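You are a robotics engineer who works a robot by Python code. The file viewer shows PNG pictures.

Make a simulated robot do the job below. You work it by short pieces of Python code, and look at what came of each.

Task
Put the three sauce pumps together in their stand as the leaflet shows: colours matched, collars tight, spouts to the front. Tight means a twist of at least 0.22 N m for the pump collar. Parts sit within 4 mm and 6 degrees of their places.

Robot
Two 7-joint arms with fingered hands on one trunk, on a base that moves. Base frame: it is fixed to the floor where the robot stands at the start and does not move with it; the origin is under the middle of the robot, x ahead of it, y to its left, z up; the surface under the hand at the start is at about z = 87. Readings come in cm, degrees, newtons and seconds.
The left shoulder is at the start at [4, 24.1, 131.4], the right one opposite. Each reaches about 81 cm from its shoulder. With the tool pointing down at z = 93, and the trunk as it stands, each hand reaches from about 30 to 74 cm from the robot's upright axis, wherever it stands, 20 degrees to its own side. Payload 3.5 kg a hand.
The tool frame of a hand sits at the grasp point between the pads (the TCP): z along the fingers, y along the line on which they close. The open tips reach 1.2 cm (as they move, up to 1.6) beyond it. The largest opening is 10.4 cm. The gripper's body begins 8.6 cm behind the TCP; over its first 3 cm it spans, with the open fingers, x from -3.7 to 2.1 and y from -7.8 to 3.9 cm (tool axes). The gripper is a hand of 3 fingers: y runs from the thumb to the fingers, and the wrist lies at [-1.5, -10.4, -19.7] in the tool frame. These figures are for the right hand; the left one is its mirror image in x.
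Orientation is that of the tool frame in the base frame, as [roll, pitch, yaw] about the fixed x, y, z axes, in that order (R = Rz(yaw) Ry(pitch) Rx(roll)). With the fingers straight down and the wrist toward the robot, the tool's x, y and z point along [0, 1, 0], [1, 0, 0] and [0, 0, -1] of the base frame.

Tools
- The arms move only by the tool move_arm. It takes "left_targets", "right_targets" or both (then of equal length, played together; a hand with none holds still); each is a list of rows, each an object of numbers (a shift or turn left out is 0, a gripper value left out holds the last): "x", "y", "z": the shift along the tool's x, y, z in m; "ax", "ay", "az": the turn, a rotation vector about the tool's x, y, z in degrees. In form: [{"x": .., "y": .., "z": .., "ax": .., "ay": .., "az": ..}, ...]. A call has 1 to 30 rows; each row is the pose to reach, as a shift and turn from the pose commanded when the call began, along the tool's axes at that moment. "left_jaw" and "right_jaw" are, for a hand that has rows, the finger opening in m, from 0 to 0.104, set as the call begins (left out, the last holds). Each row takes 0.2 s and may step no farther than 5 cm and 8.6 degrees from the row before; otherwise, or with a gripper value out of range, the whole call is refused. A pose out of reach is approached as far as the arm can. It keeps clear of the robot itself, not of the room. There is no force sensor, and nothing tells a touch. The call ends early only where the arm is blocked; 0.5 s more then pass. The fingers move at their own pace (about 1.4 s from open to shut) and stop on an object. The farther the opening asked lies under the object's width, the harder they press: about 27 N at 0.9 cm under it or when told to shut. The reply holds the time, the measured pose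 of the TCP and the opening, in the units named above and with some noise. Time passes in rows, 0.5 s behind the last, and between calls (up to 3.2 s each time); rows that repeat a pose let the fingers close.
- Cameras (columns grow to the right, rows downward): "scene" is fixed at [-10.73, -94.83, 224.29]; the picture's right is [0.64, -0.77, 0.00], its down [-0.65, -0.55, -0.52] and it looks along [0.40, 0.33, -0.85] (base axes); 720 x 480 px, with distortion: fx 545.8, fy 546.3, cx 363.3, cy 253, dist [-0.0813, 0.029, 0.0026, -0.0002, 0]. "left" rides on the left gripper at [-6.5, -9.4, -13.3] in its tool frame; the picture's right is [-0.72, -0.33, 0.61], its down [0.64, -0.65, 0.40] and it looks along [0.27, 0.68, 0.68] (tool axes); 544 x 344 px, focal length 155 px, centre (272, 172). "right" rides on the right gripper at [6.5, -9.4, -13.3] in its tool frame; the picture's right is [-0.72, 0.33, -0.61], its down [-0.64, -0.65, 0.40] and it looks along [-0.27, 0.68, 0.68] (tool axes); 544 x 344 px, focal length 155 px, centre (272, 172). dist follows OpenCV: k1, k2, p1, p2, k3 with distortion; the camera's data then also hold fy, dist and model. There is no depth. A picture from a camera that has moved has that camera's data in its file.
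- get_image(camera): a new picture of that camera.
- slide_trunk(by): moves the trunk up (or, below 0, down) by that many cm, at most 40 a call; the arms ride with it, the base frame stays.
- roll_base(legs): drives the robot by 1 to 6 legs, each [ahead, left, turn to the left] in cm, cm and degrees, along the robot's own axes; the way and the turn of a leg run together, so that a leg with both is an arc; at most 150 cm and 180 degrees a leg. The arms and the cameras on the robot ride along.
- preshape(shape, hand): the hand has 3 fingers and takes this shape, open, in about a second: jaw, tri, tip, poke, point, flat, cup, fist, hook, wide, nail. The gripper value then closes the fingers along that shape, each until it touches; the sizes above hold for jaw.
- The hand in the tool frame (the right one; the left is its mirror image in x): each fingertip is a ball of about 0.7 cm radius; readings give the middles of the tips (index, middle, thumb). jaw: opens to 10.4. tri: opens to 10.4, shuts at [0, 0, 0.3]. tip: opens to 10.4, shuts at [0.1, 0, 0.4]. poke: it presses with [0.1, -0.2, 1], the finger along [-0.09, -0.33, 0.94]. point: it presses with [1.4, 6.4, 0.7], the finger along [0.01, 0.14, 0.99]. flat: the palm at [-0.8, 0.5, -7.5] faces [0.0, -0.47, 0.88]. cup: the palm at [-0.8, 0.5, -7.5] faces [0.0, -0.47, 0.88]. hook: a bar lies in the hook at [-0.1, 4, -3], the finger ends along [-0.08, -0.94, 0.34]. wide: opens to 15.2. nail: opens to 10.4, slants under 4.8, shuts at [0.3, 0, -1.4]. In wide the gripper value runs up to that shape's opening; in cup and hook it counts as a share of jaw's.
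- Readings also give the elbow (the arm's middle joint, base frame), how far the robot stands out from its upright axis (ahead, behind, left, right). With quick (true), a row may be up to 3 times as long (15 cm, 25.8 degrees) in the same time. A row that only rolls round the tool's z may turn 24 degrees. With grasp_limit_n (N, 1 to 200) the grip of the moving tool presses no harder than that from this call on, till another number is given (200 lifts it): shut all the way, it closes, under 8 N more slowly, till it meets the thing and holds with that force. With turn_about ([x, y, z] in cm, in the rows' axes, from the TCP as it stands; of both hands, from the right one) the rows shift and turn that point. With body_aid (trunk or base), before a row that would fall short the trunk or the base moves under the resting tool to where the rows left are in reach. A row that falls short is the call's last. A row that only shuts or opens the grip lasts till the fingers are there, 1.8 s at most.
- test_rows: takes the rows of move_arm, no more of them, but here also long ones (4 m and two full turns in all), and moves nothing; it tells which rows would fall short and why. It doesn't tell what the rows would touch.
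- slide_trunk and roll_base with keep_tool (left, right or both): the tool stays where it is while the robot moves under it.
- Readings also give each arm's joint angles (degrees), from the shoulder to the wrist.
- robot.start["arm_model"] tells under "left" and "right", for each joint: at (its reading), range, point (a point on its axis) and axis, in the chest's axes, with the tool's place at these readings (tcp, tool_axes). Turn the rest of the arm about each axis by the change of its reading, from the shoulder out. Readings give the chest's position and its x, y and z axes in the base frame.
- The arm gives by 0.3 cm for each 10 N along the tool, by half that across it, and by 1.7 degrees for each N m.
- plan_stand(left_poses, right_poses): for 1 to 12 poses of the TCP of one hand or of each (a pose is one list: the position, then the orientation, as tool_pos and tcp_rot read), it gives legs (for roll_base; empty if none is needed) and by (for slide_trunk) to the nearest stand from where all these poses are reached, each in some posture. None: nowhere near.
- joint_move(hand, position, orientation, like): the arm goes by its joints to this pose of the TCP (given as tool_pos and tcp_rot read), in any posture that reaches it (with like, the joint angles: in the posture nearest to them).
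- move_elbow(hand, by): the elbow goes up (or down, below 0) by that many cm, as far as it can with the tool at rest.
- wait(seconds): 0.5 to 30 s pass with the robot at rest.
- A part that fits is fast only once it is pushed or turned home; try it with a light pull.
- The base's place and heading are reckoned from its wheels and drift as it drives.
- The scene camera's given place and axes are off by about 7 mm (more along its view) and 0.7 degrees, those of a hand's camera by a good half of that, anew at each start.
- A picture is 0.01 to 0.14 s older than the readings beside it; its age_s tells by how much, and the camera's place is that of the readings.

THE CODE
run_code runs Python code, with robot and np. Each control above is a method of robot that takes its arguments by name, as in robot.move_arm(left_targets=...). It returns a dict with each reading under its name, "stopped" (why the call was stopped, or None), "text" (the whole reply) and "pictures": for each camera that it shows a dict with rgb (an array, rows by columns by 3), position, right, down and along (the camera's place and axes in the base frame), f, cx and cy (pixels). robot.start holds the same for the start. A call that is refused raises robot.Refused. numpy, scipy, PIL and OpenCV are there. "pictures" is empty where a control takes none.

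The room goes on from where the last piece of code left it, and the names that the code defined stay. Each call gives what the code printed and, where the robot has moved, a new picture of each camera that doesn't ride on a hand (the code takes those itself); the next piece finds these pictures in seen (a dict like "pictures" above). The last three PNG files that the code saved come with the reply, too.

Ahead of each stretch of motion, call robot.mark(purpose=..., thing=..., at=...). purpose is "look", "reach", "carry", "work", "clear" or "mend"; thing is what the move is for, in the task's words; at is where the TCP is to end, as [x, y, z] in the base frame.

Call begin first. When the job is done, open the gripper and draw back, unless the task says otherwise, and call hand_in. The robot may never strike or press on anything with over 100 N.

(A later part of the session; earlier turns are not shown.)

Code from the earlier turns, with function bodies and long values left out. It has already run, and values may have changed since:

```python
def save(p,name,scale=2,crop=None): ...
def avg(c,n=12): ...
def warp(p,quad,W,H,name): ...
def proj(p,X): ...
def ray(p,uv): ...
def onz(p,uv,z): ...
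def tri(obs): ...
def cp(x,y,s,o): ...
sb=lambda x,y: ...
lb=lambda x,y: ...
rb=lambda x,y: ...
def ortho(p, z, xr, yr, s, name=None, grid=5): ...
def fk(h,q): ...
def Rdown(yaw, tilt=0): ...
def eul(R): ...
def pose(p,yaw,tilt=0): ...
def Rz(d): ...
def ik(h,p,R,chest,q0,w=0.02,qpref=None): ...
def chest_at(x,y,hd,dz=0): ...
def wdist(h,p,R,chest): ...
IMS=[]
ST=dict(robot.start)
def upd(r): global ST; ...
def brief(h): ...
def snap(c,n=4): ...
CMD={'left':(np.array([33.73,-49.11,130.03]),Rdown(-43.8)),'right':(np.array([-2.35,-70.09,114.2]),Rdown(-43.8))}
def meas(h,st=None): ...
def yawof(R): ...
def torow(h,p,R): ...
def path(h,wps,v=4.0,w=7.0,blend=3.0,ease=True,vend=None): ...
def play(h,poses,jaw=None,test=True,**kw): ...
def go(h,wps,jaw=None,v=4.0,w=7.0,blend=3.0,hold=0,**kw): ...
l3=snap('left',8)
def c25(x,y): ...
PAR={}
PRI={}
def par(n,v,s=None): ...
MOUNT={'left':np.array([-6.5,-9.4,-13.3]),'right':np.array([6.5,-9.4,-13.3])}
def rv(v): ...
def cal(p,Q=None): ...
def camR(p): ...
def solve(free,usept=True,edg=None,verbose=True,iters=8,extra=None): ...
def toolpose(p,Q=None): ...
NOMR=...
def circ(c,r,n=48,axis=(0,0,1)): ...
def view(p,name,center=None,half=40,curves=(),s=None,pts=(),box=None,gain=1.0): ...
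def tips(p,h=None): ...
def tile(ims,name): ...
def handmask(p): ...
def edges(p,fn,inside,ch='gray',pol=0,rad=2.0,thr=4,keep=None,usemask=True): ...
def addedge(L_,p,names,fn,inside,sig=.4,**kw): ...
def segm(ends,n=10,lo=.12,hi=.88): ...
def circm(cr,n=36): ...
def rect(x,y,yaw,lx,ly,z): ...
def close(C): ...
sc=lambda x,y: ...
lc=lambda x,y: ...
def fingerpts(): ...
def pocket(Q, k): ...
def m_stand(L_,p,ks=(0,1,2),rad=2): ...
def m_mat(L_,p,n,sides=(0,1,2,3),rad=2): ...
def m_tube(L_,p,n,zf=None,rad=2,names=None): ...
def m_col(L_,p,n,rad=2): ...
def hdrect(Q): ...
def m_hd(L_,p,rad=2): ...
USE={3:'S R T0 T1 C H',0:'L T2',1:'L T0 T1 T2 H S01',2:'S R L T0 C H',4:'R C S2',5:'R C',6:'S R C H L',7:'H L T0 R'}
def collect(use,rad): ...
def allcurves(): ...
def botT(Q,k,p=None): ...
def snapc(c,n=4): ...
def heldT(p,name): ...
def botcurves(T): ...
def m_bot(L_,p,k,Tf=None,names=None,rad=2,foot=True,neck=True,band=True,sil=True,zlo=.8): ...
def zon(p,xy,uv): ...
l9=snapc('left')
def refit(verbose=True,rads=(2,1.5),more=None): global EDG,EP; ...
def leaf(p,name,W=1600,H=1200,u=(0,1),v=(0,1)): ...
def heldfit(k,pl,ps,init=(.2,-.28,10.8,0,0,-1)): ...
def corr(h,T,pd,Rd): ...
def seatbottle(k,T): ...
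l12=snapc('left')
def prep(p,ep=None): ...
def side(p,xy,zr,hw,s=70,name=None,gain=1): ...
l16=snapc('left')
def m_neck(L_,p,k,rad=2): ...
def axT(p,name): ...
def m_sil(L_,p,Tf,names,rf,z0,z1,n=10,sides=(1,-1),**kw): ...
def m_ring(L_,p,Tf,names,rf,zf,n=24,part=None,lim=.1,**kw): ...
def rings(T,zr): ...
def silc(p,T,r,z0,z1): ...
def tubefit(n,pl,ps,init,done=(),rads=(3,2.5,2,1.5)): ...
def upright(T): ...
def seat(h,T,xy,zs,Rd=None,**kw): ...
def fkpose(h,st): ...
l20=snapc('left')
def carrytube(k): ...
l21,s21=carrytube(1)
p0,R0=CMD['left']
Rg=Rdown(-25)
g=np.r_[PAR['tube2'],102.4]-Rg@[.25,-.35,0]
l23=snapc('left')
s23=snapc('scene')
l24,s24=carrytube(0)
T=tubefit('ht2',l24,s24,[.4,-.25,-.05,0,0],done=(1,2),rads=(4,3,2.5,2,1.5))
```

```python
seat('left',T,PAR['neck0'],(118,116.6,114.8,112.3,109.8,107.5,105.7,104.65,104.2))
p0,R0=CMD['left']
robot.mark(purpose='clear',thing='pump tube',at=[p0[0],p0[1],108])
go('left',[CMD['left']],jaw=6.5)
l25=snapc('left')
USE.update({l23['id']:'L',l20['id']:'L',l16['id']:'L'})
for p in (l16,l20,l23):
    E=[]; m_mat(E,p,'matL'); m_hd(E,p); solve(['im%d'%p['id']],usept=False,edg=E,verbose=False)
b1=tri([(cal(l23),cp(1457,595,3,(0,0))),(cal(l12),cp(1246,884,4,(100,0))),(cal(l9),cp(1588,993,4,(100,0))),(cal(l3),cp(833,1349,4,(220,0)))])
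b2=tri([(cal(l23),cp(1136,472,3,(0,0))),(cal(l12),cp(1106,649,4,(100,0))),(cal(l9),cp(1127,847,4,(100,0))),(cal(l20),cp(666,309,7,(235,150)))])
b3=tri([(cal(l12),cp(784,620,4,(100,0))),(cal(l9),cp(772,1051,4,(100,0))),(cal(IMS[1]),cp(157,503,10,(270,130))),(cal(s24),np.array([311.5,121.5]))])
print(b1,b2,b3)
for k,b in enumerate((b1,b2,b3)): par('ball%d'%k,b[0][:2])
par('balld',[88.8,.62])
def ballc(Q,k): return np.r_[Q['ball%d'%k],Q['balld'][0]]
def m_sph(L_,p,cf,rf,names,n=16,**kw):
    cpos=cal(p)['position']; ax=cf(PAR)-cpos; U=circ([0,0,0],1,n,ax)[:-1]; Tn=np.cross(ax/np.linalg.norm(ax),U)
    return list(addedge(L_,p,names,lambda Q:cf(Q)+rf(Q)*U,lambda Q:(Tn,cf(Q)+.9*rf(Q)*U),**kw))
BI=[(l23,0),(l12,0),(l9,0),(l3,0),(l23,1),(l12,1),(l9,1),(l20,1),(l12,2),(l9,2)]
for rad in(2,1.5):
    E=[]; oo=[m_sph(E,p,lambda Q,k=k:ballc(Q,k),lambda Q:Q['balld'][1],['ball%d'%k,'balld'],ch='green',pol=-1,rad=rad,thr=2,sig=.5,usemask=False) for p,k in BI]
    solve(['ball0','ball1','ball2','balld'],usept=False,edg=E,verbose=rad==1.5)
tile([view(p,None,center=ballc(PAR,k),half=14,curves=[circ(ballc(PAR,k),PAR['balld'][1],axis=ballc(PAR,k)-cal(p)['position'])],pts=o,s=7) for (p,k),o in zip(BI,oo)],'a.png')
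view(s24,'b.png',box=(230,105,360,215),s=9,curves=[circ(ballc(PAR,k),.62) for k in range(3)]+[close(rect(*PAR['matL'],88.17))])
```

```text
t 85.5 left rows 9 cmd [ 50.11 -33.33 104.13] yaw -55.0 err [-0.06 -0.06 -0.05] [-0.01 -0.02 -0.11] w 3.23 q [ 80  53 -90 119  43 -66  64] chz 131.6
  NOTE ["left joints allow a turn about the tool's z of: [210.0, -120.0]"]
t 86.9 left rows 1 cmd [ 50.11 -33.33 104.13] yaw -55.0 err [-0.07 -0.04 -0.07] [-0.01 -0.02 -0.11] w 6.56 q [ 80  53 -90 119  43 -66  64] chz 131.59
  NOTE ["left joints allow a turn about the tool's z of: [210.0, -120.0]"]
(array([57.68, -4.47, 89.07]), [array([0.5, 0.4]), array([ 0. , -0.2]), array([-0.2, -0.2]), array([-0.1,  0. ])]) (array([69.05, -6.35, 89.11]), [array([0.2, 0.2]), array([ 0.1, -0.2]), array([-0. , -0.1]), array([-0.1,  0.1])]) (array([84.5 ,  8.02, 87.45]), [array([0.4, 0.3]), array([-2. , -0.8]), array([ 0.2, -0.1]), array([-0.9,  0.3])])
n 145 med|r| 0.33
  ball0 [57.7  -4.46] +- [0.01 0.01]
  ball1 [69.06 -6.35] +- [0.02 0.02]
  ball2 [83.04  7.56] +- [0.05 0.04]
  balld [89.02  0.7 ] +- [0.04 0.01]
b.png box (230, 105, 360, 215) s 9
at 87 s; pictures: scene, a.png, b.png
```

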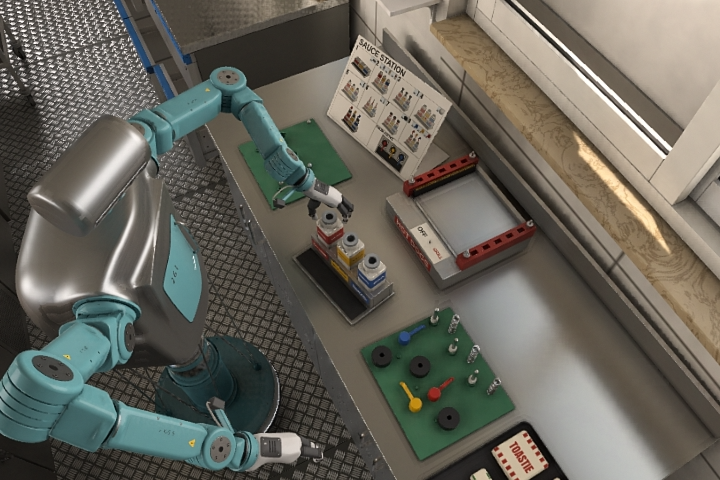

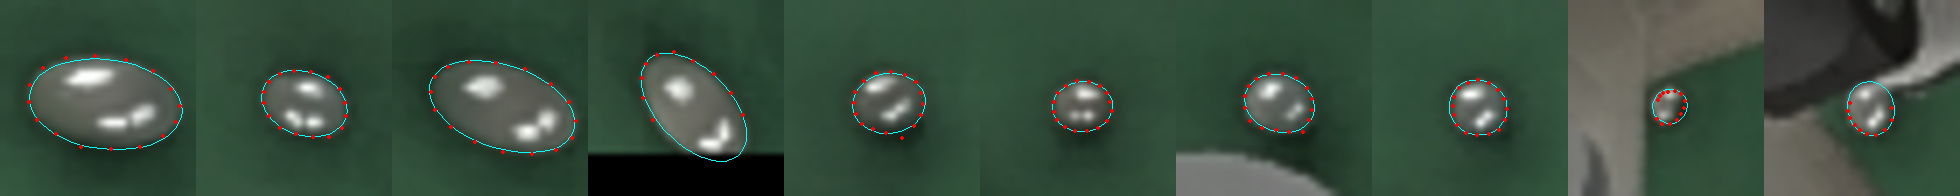

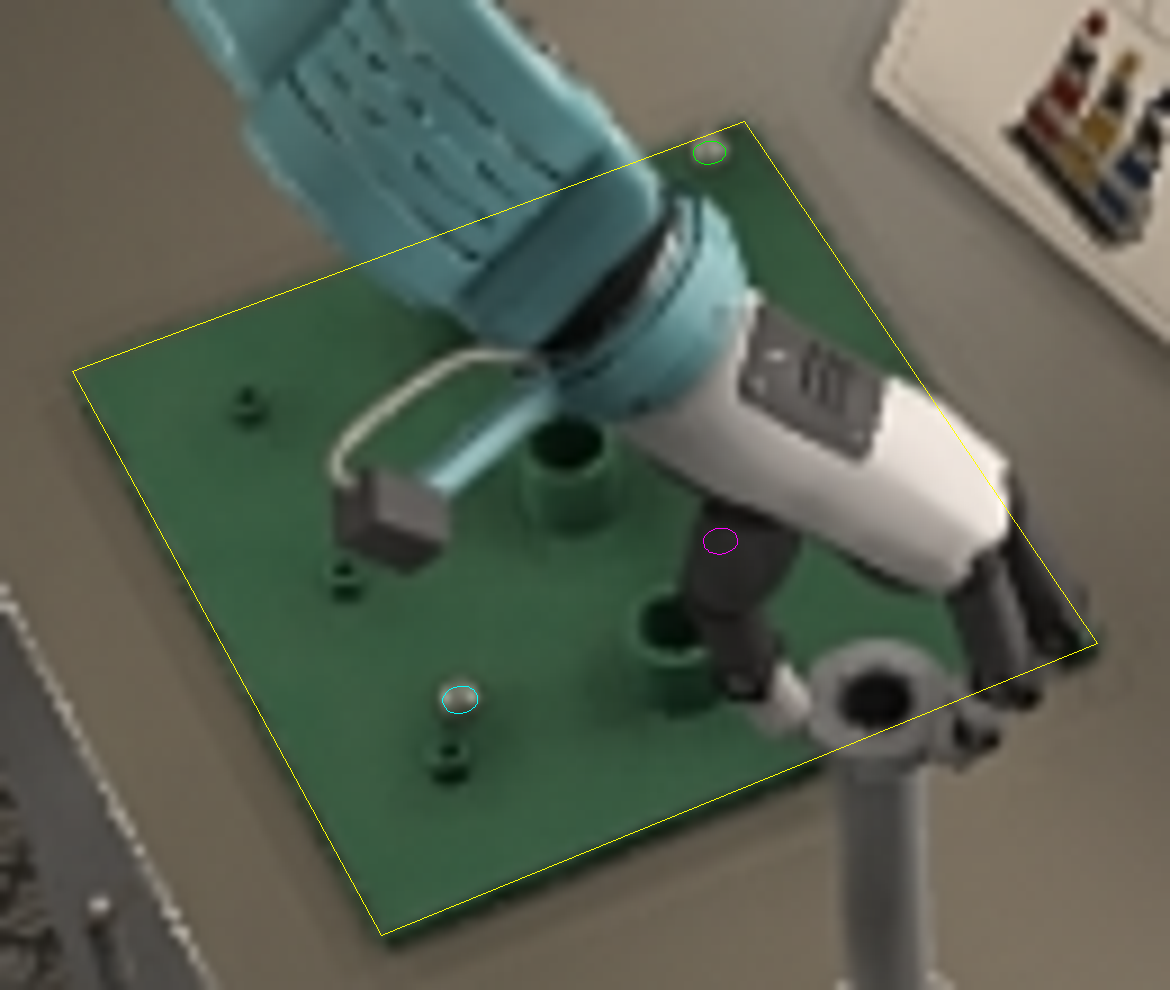

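```python
Rg=Rdown(-42); g=np.r_[PAR['ball0'],89.42]-Rg@[.2,0,0]
robot.mark(purpose='reach',thing='valve ball',at=g.tolist())
p0,R0=CMD['left']
go('left',[(p0+[0,0,4.5],R0),(p0+[1.5,8,4.5],Rdown(-52))],blend=2)
go('left',[(g+[0,0,6],Rg),(g+[0,0,1.8],Rg)],jaw=3.2,blend=2)
l26=snapc('left'); s26=snapc('scene')
def ballfit(p,k,z=None,r=.7,rads=(3,2,1.5),usemask=False):
    """ball's place as this picture sees it, at a known height"""
    par('tmpb',PAR['ball%d'%k]); z=PAR['balld'][0] if z is None else z
    for rad in rads:
        E=[]; o=m_sph(E,p,lambda Q:np.r_[Q['tmpb'],z],lambda Q:r,['tmpb'],n=24,ch='green',pol=-1,rad=rad,thr=2,sig=.5,usemask=usemask); solve(['tmpb'],usept=False,edg=E,verbose=False)
    X=np.r_[PAR['tmpb'],z]; t,R=toolpose(p); print('ball',X,'in tool',R.T@(X-t))
    return X,view(p,None,center=X,half=50,curves=[circ(X,r,axis=X-cal(p)['position'])]+tips(p),pts=o,s=9)
X,im=ballfit(l26,0); print(ST['left_fingertips'])
tile([im,view(s26,None,center=[48.8,-42,103],half=45,curves=[circ(np.r_[PAR['neck%d'%k],104.25],r) for k in range(3) for r in(1,2.19)],s=10)],'a.png')
```

```text
t 88.3 left rows 5 cmd [ 51.61 -25.33 108.63] yaw -52.0 err [ 0.05 -0.01  0.17] [-0.02 -0.14  0.2 ] w 6.63 q [ 85  69 -87 130  53 -67  60] chz 131.39
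  NOTE ["left joints allow a turn about the tool's z of: [210.0, -130.0]"]
t 90.5 left rows 9 cmd [57.56 -4.61 91.22] yaw -42.0 err [-0.   -0.11 -0.09] [-0.21 -0.08  0.  ] w 3.36 q [  63   93 -106  117   15  -26   77] chz 131.39
  NOTE ["left joints allow a turn about the tool's z of: [10.0, -130.0]"]
ball [57.63 -4.35 89.02] in tool [ 0.41 -0.15  2.19]
[[-0.62, 2.3, 0.39], [1.08, 2.3, 0.4], [-0.04, -2.43, 0.31]]
at 90 s; pictures: scene, a.png
```

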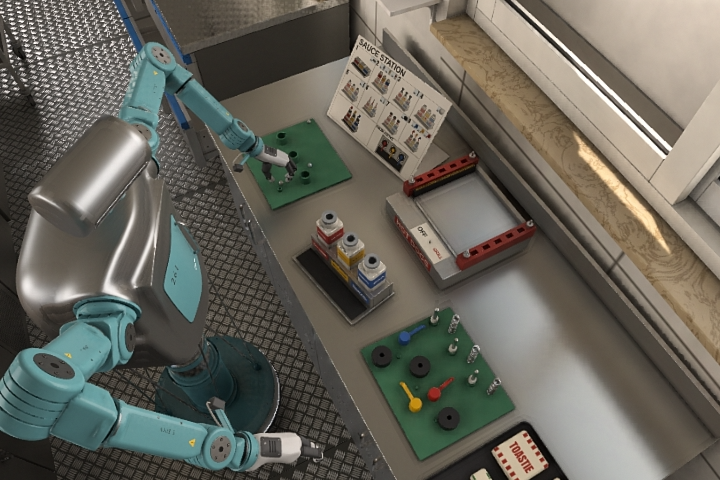

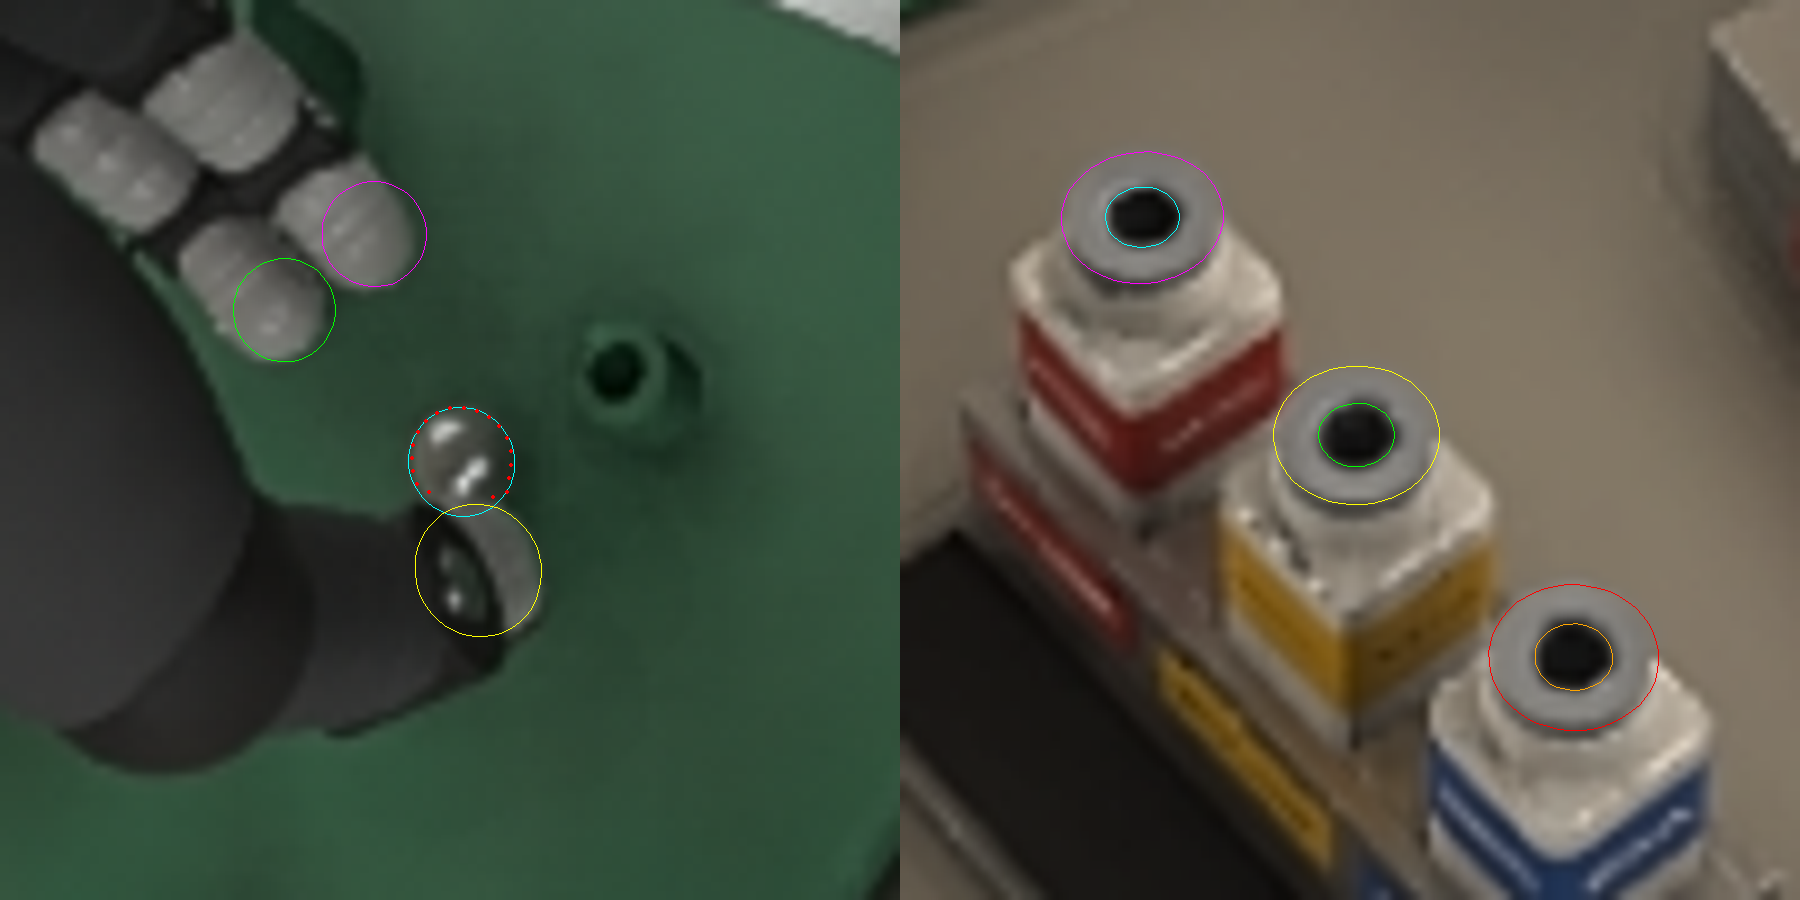

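```python
def toolshift(h,d): p,R=CMD[h]; return p+R@np.array(d,float),R
a=toolshift('left',[.12,-.1,1.2]); b=toolshift('left',[.12,-.1,1.8])
play('left',[a,b])
l27=snapc('left'); X,im1=ballfit(l27,0)
go('left',[CMD['left']],jaw=0,grasp_limit_n=5); print(ST['left_fingertips'])
l28=snapc('left'); X,im2=ballfit(l28,0)
tile([im1,im2],'a.png')
```

```text
t 91.3 left rows 2 cmd [57.57 -4.46 89.42] yaw -42.0 err [ 0.1  -0.03 -0.03] [-0.21 -0.08  0.  ] w 3.36 q [  62   91 -108  114    8  -25   84] chz 131.39
  NOTE ["left joints allow a turn about the tool's z of: [10.0, -130.0]"]
ball [57.7  -4.38 89.02] in tool [ 0.25 -0.02  0.35]
t 93.0 left rows 1 cmd [57.57 -4.46 89.42] yaw -42.0 err [0.09 0.01 0.06] [-0.28 -0.01  0.  ] w 0.63 q [  62   91 -108  114    8  -25   84] chz 131.39
  NOTE ["left joints allow a turn about the tool's z of: [10.0, -130.0]"]
[[-0.56, 0.74, 0.38], [1.07, 0.85, 0.42], [-0.01, -1.19, 0.31]]
Traceback (most recent call last):
  File "code40", line 7, in <module>
    l28=snapc('left'); X,im2=ballfit(l28,0)
                             ~~~~~~~^^^^^^^
  File "code39", line 12, in ballfit
    E=[]; o=m_sph(E,p,lambda Q:np.r_[Q['tmpb'],z],lambda Q:r,['tmpb'],n=24,ch='green',pol=-1,rad=rad,thr=2,sig=.5,usemask=usemask); solve(['tmpb'],usept=False,edg=E,verbose=False)
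                                                                                                                                    ~~~~~^^^^^^^^^^^^^^^^^^^^^^^^^^^^^^^^^^^^^^^^^^
  File "code14", line 62, in solve
    J=np.zeros((ro[-1],n))
TypeError: 'numpy.float64' object cannot be interpreted as an integer
at 93 s; pictures: scene
```

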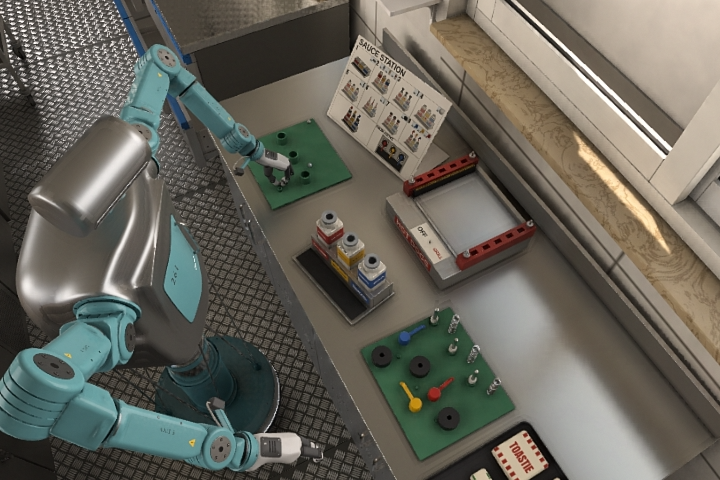

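```python
tile([im1,view(l28,None,center=ballc(PAR,0),half=50,s=9,gain=1.4),],'a.png')
view(l28,'b.png',center=ballc(PAR,0),half=25,s=20,curves=[circ(ballc(PAR,0),.7,axis=ballc(PAR,0)-cal(l28)['position'])]+tips(l28),gain=1.5)
```

```text
b.png box (253, 180, 303, 230) s 20
at 93 s; pictures: a.png, b.png
```

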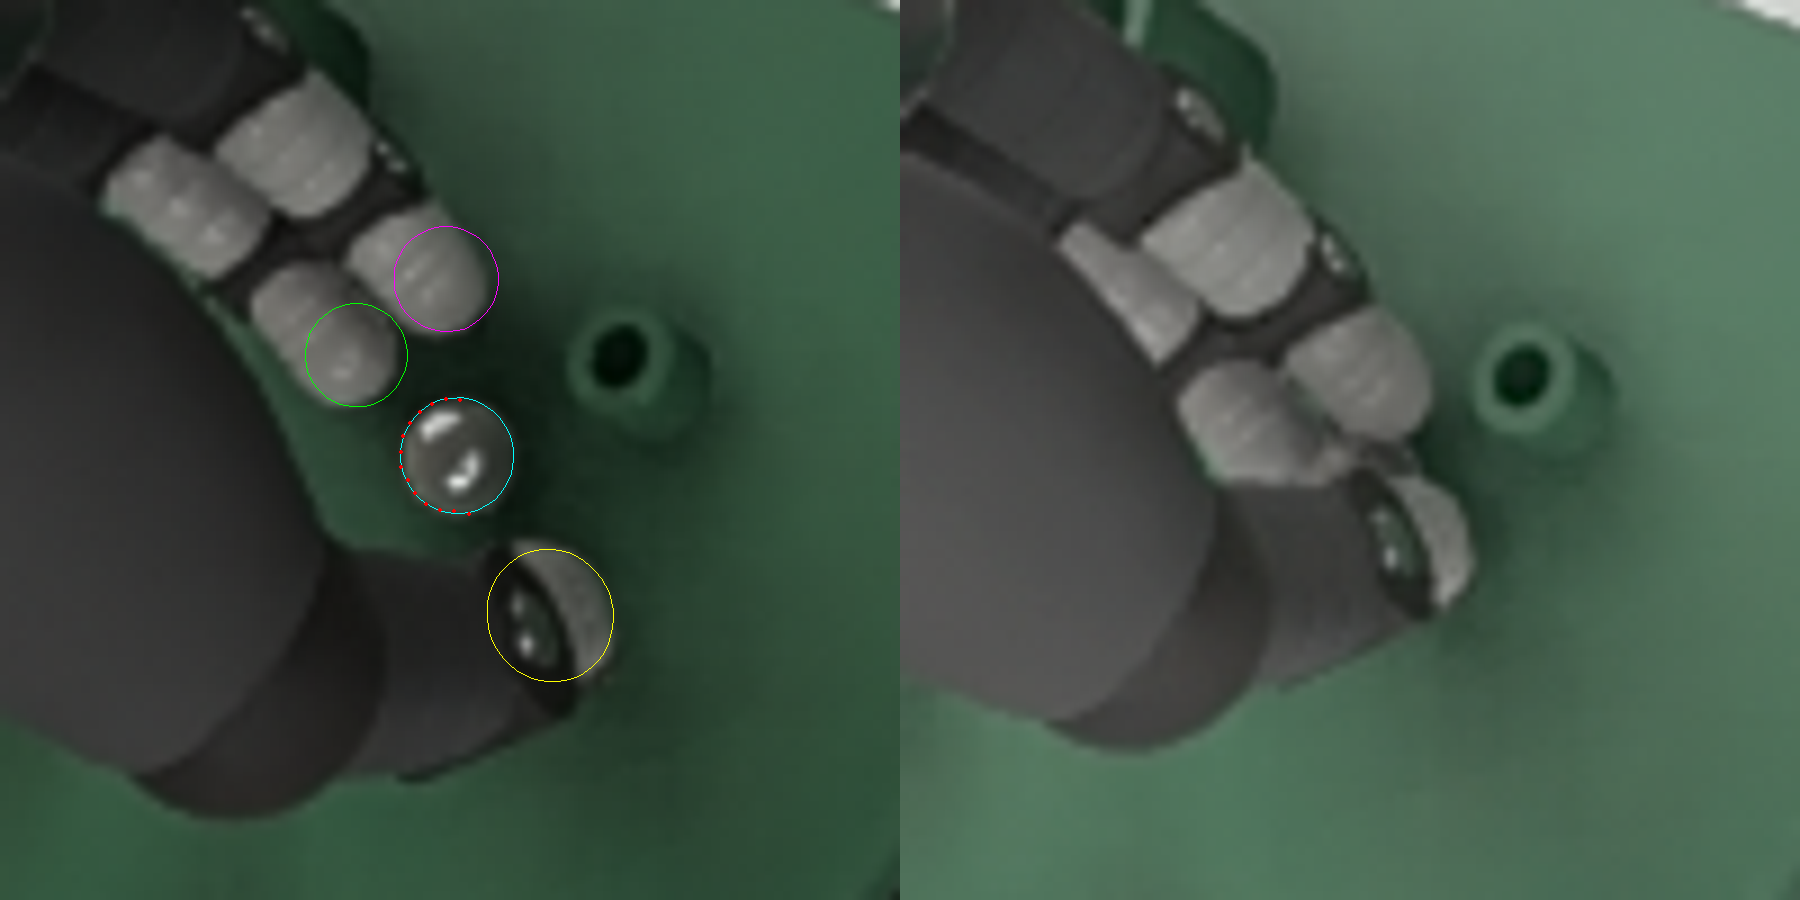

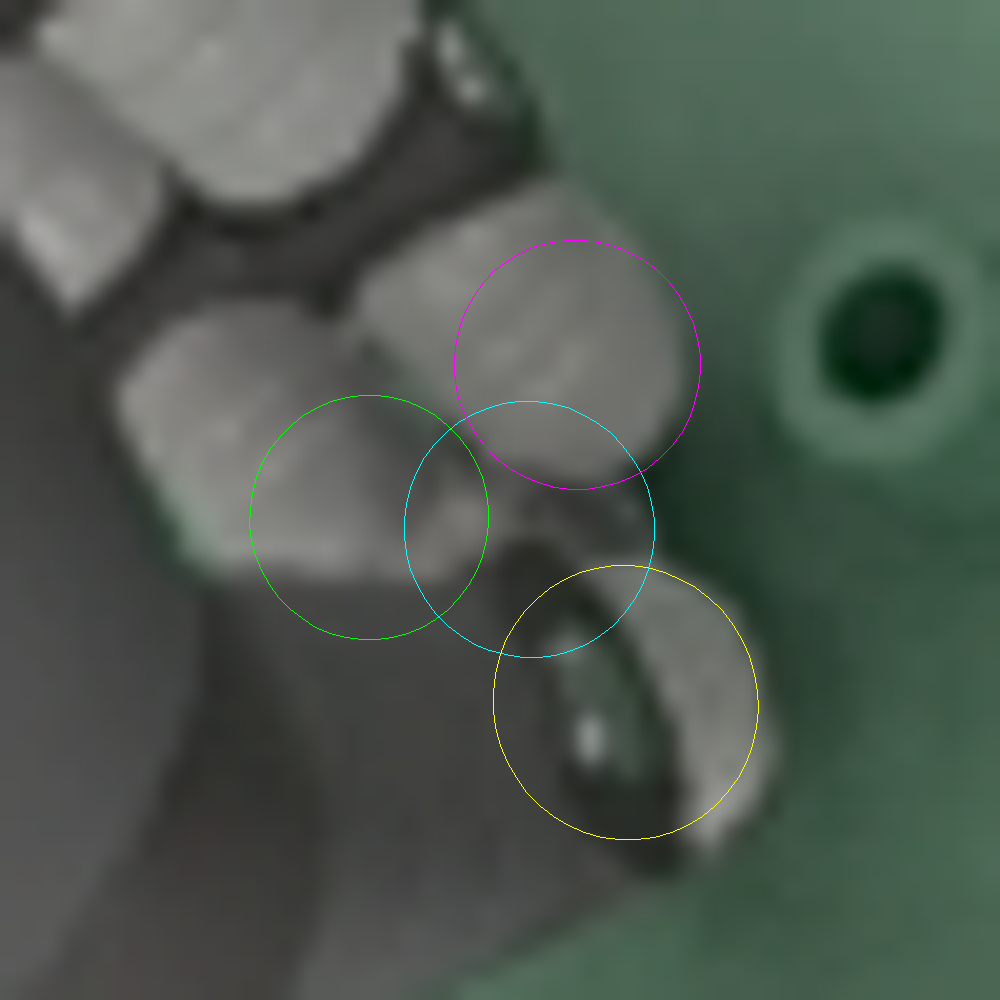

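```python
robot.mark(purpose='carry',thing='valve ball',at=[47.1,-50.9,105.6])
play('left',[toolshift('left',[0,0,-z]) for z in(.6,1.4,2.4)]); print(ST['left_fingertips'])
l29=snapc('left'); s29=snapc('scene')
tile([view(l29,None,box=(245,170,325,250),s=11,gain=1.4),view(s29,None,center=CMD['left'][0],half=22,s=20,gain=1.3)],'a.png')
```

```text
t 94.1 left rows 3 cmd [57.57 -4.46 91.82] yaw -42.0 err [-0.   -0.13 -0.15] [-0.21 -0.08 -0.1 ] w 0.0 q [  63   94 -105  118   16  -26   75] chz 131.39
  NOTE ["left joints allow a turn about the tool's z of: [10.0, -130.0]"]
[[-0.6, 0.41, 0.39], [1.05, 0.46, 0.42], [-0.03, -0.78, 0.37]]
at 94 s; pictures: scene, a.png
```

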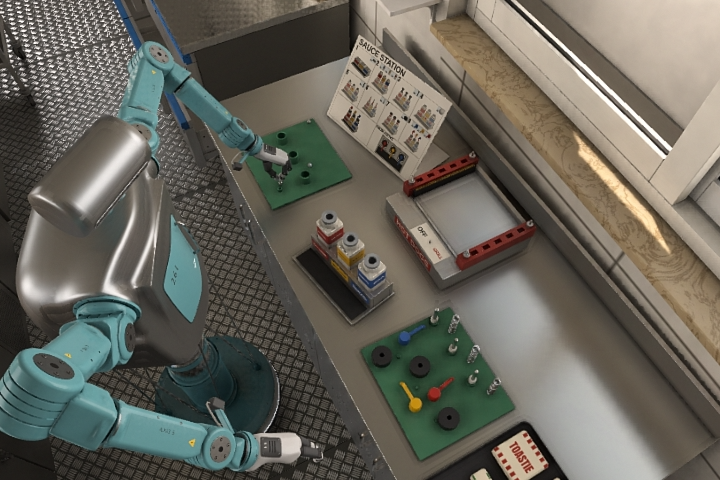

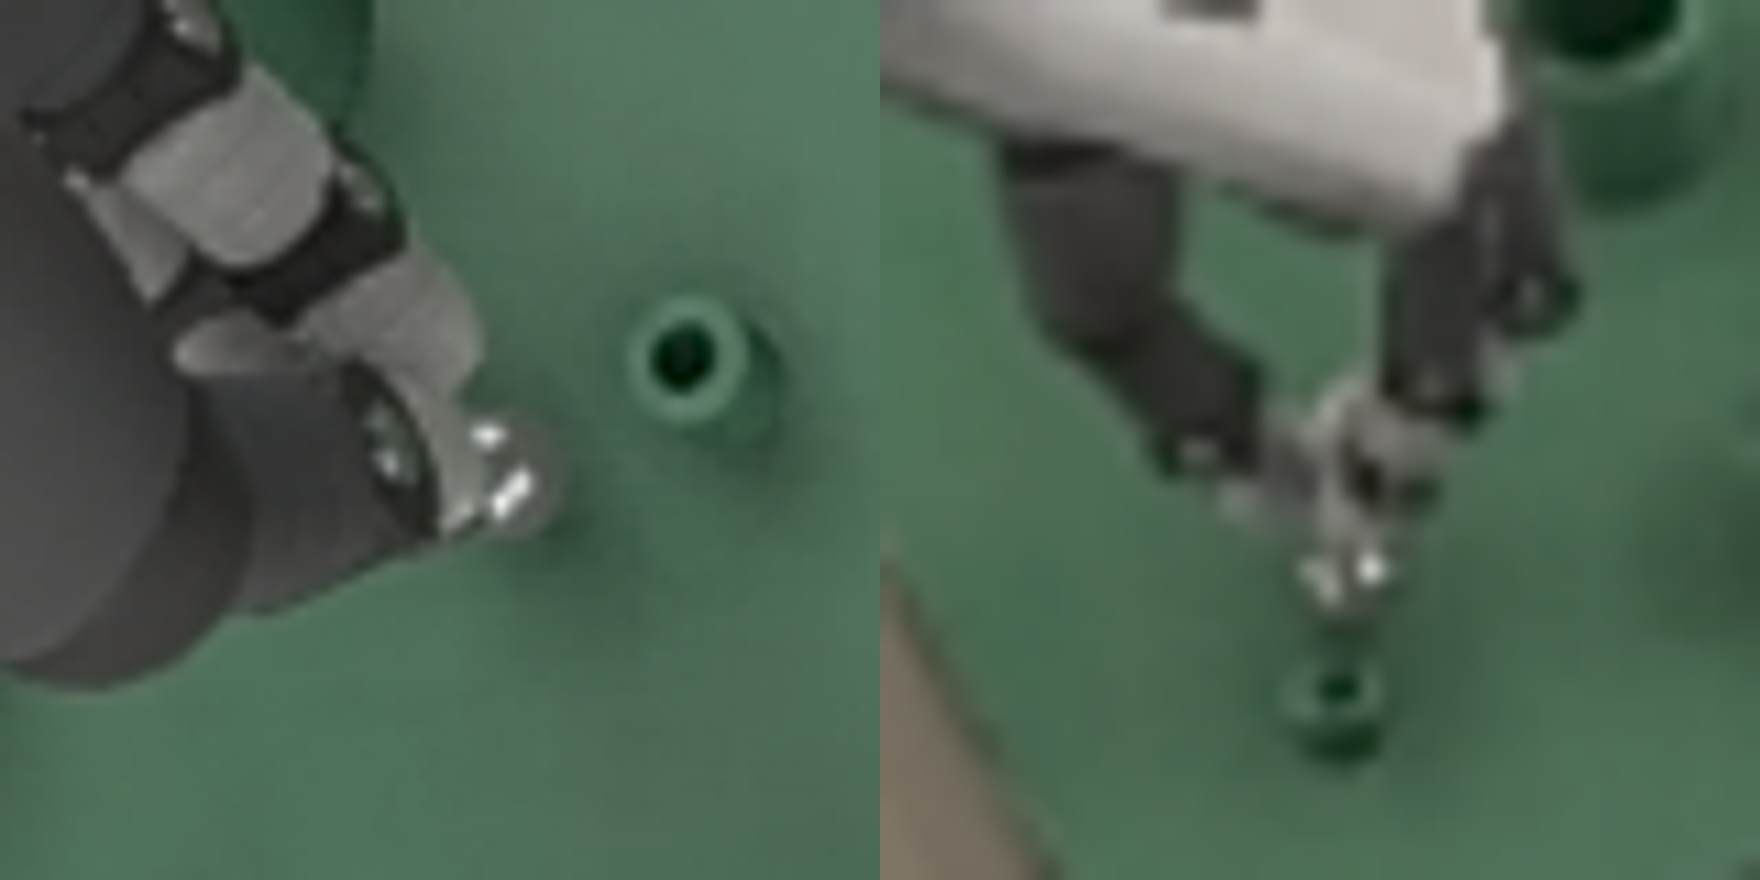

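```python
robot.mark(purpose='mend',thing='valve ball',at=[57.6,-4.5,89.1])
go('left',[CMD['left']],jaw=3.0)
l30=snapc('left'); s30=snapc('scene'); X,im=ballfit(l30,0,rads=(4,3,2,1.5)); print(ST['left_fingertips'])
tile([im,view(s30,None,center=CMD['left'][0],half=22,s=20,gain=1.3,curves=tips(l30)+[circ(X,.7,axis=X-cal(s30)['position'])])],'a.png')
def tipsfrom(p,q):
    t,R=toolpose(p); c=cal(q); return [circ(t+R@f,.7,axis=t+R@f-c['position']) for f in p['st'][p['cam']+'_fingertips']]
view(s30,'b.png',center=CMD['left'][0],half=22,s=20,gain=1.3,curves=tipsfrom(l30,s30)+[circ(X,.7,axis=X-cal(s30)['position'])])
```

```text
t 95.2 left rows 1 cmd [57.57 -4.46 91.82] yaw -42.0 err [-0.   -0.13 -0.17] [-0.21 -0.08  0.  ] w 3.01 q [  63   94 -105  118   16  -26   75] chz 131.39
  NOTE ["left joints allow a turn about the tool's z of: [10.0, -130.0]"]
ball [57.65 -4.34 89.02] in tool [ 0.25 -0.1   2.7 ]
[[-0.51, 2.2, 0.47], [1.14, 2.26, 0.39], [-0.05, -2.31, 0.28]]
b.png box (257, 154, 301, 198) s 20
at 95 s; pictures: scene, a.png, b.png
```

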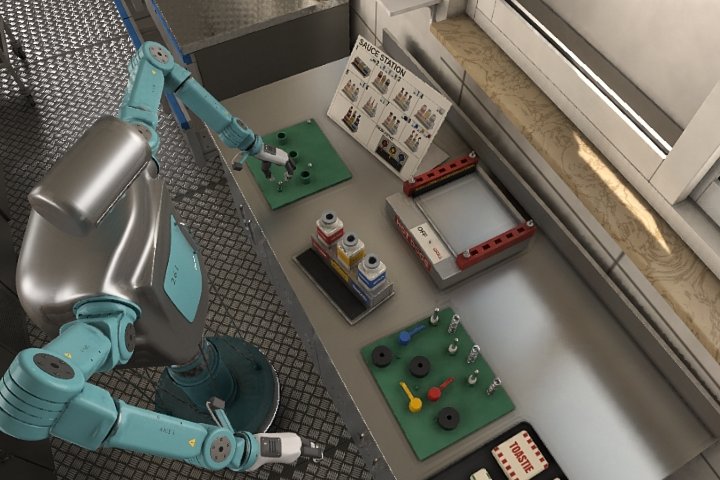

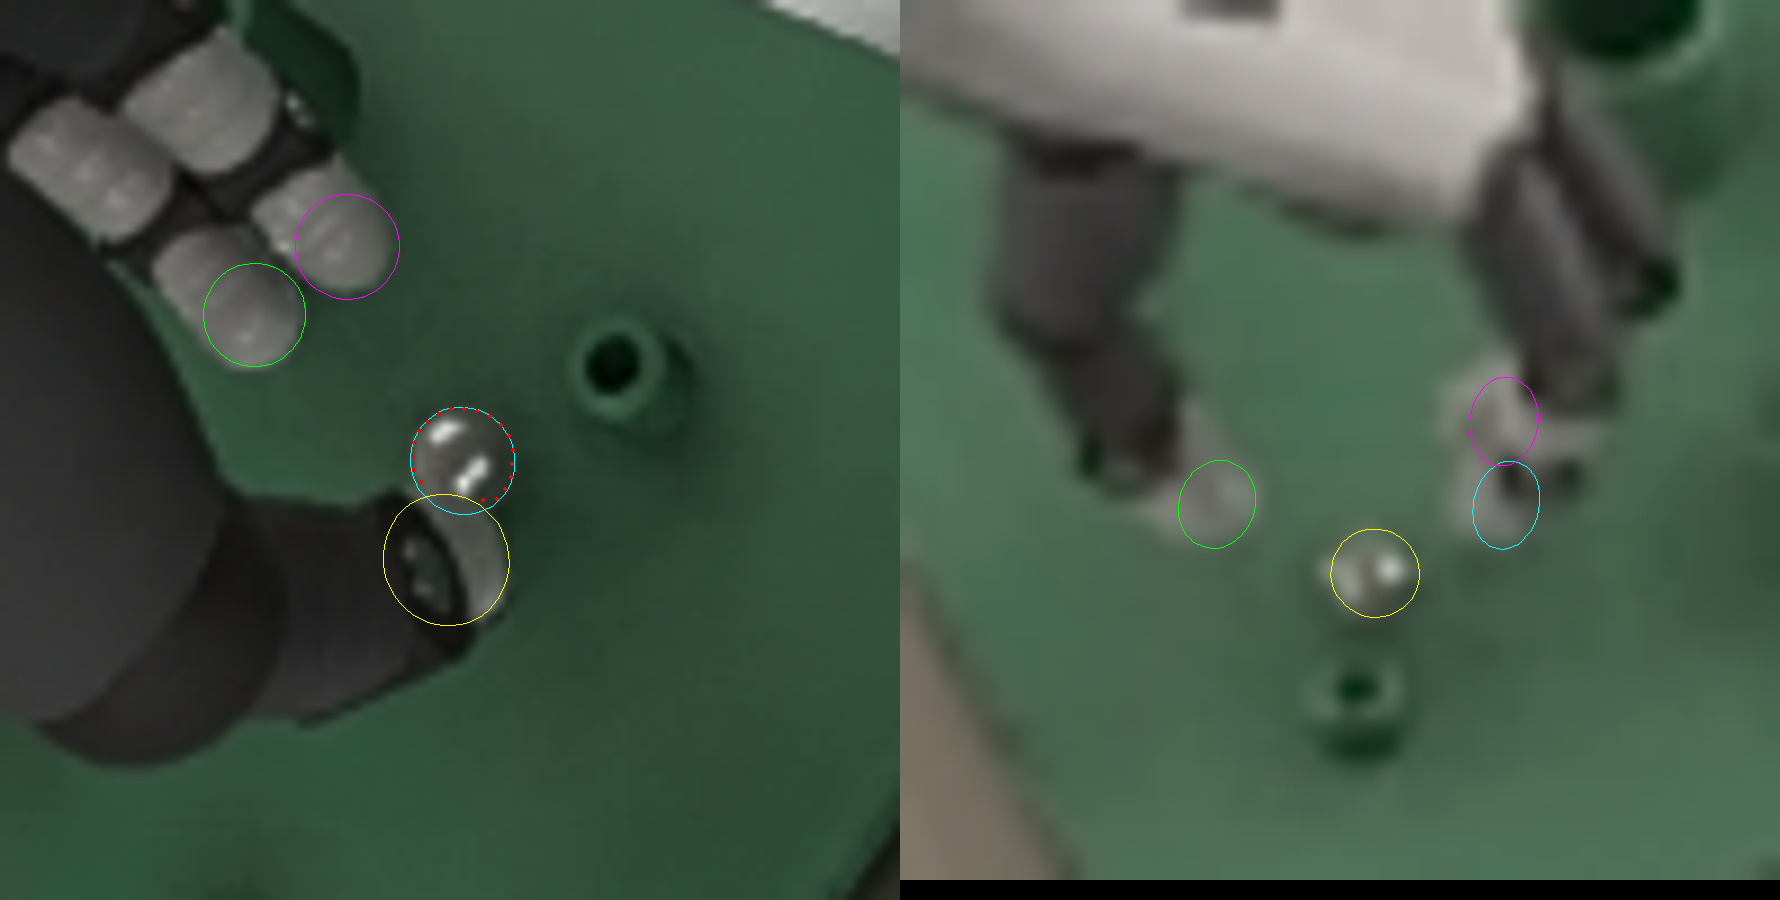

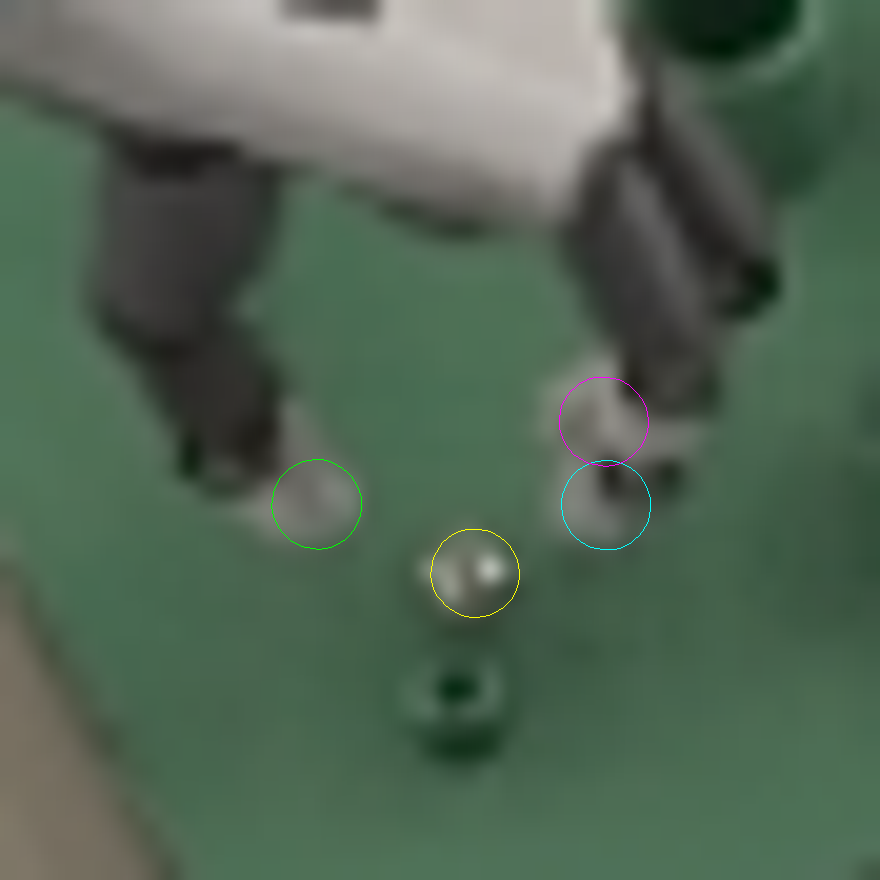

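```python
def camtcp(p):
    Rc=p['R0'].T@NOMR[p['cam']]; return np.array(p['position'])-Rc@MOUNT[p['cam']]
for p in (l26,l27,l28,l29,l30): print(meas('left',p['st'])[0],camtcp(p),fkpose('left',p['st'])[0],p['st']['chest position'])
p0,R0=CMD['left']; p0=p0+R0@[0,-.05,0]
play('left',[(np.r_[p0[:2],z],R0) for z in(90.4,89.4,89.0)])
l31=snapc('left'); p=l31; print(meas('left',p['st'])[0],camtcp(p),fkpose('left',p['st'])[0],ST['left_fingertips'])
X,im=ballfit(l31,0); im.save('a.png')
```

```text
[57.56 -4.72 91.13] [57.36 -4.72 91.3 ] [57.4  -4.7  91.24] [3.97, -14.95, 131.39]
[57.67 -4.49 89.39] [57.44 -4.63 89.36] [57.45 -4.46 89.32] [3.96, -14.95, 131.39]
[57.66 -4.45 89.48] [57.43 -4.58 89.31] [57.41 -4.49 89.4 ] [3.97, -14.95, 131.39]
[57.57 -4.59 91.67] [57.54 -4.53 91.81] [57.36 -4.44 91.71] [3.96, -14.95, 131.39]
[57.57 -4.59 91.65] [57.54 -4.54 91.79] [57.41 -4.43 91.7 ] [3.97, -14.96, 131.39]
t 96.2 left rows 3 cmd [57.53 -4.42 89.  ] yaw -42.0 err [-0.04 -0.2   0.17] [-0.28 -0.01  0.  ] w 3.06 q [  61   90 -108  114    7  -24   85] chz 131.4
  NOTE ["left joints allow a turn about the tool's z of: [10.0, -130.0]"]
[57.49 -4.62 89.17] [57.38 -4.6  89.24] [57.39 -4.52 89.15] [[-0.51, 2.2, 0.47], [1.14, 2.26, 0.39], [-0.05, -2.31, 0.28]]
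ball [57.6  -4.39 89.02] in tool [ 0.29 -0.05  0.18]
at 96 s; pictures: scene, a.png
```

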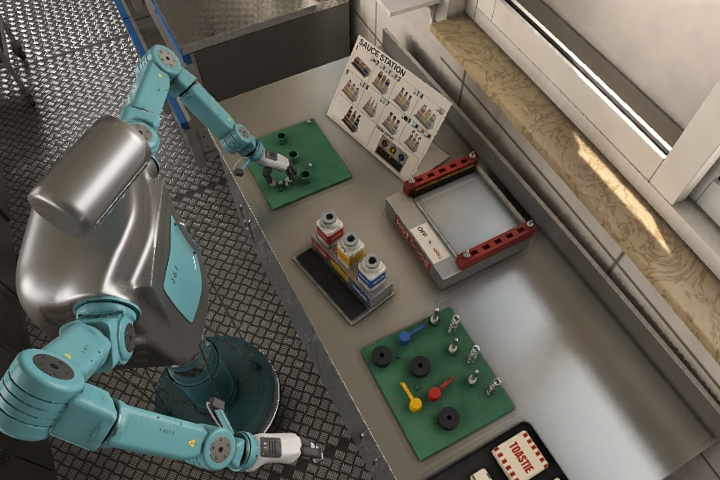

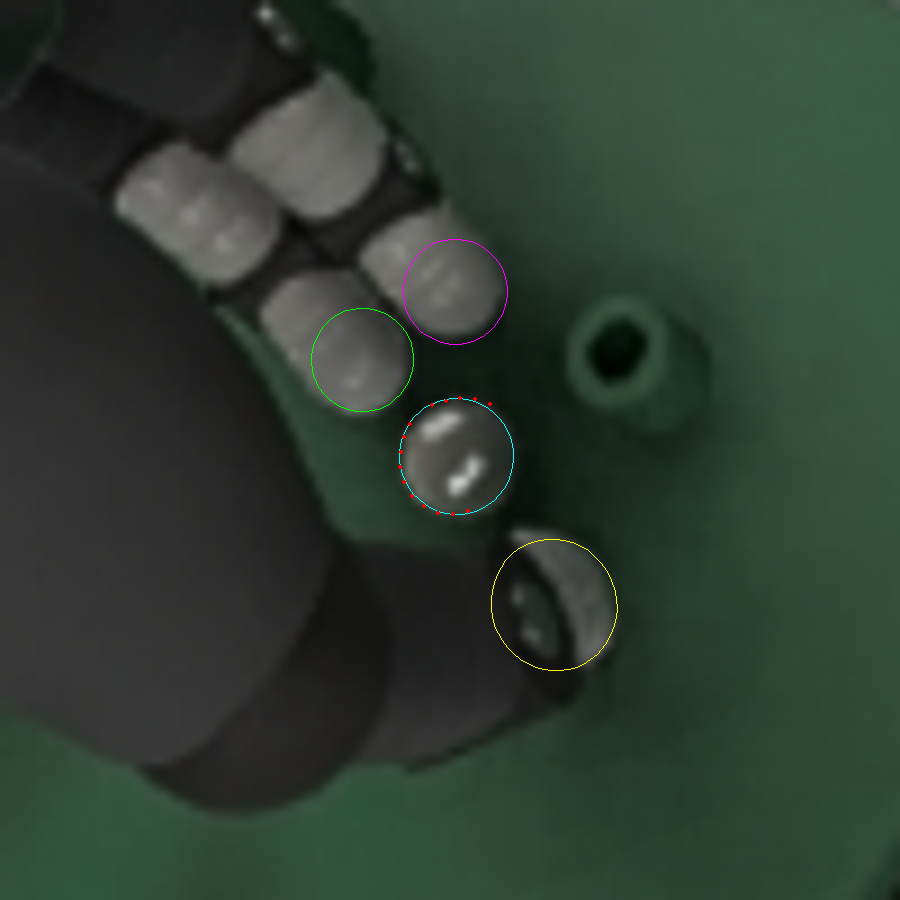

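```python
go('left',[CMD['left']],jaw=0,grasp_limit_n=5); print(ST['left_fingertips'])
l32=snapc('left')
robot.mark(purpose='carry',thing='valve ball',at=[47.1,-50.9,105.6])
play('left',[toolshift('left',[0,0,-z]) for z in(.6,1.4,2.4)]); print(ST['left_fingertips'])
l33=snapc('left'); s33=snapc('scene')
tile([view(l32,None,box=(250,175,310,235),s=11,gain=1.4),view(l33,None,box=(250,175,310,235),s=11,gain=1.4),view(s33,None,center=CMD['left'][0],half=16,s=20,gain=1.3)],'a.png')
```

```text
t 96.9 left rows 1 cmd [57.53 -4.42 89.  ] yaw -42.0 err [ 0.04 -0.09  0.06] [-0.07  0.07 -0.1 ] w 1.98 q [  61   91 -108  114    8  -25   84] chz 131.41
  NOTE ["left joints allow a turn about the tool's z of: [10.0, -130.0]"]
[[-0.53, 1.57, 0.46], [1.13, 1.44, 0.44], [0.01, -2.1, 0.31]]
t 98.1 left rows 3 cmd [57.53 -4.42 91.4 ] yaw -42.0 err [-0.07  0.03 -0.01] [-0.07 -0.07 -0.  ] w 0.66 q [  62   94 -105  118   15  -26   77] chz 131.45
  NOTE ["left joints allow a turn about the tool's z of: [10.0, -130.0]"]
[[-0.61, 0.84, 0.4], [1.05, 0.64, 0.38], [-0.03, -1.52, 0.24]]
at 98 s; pictures: scene, a.png
```

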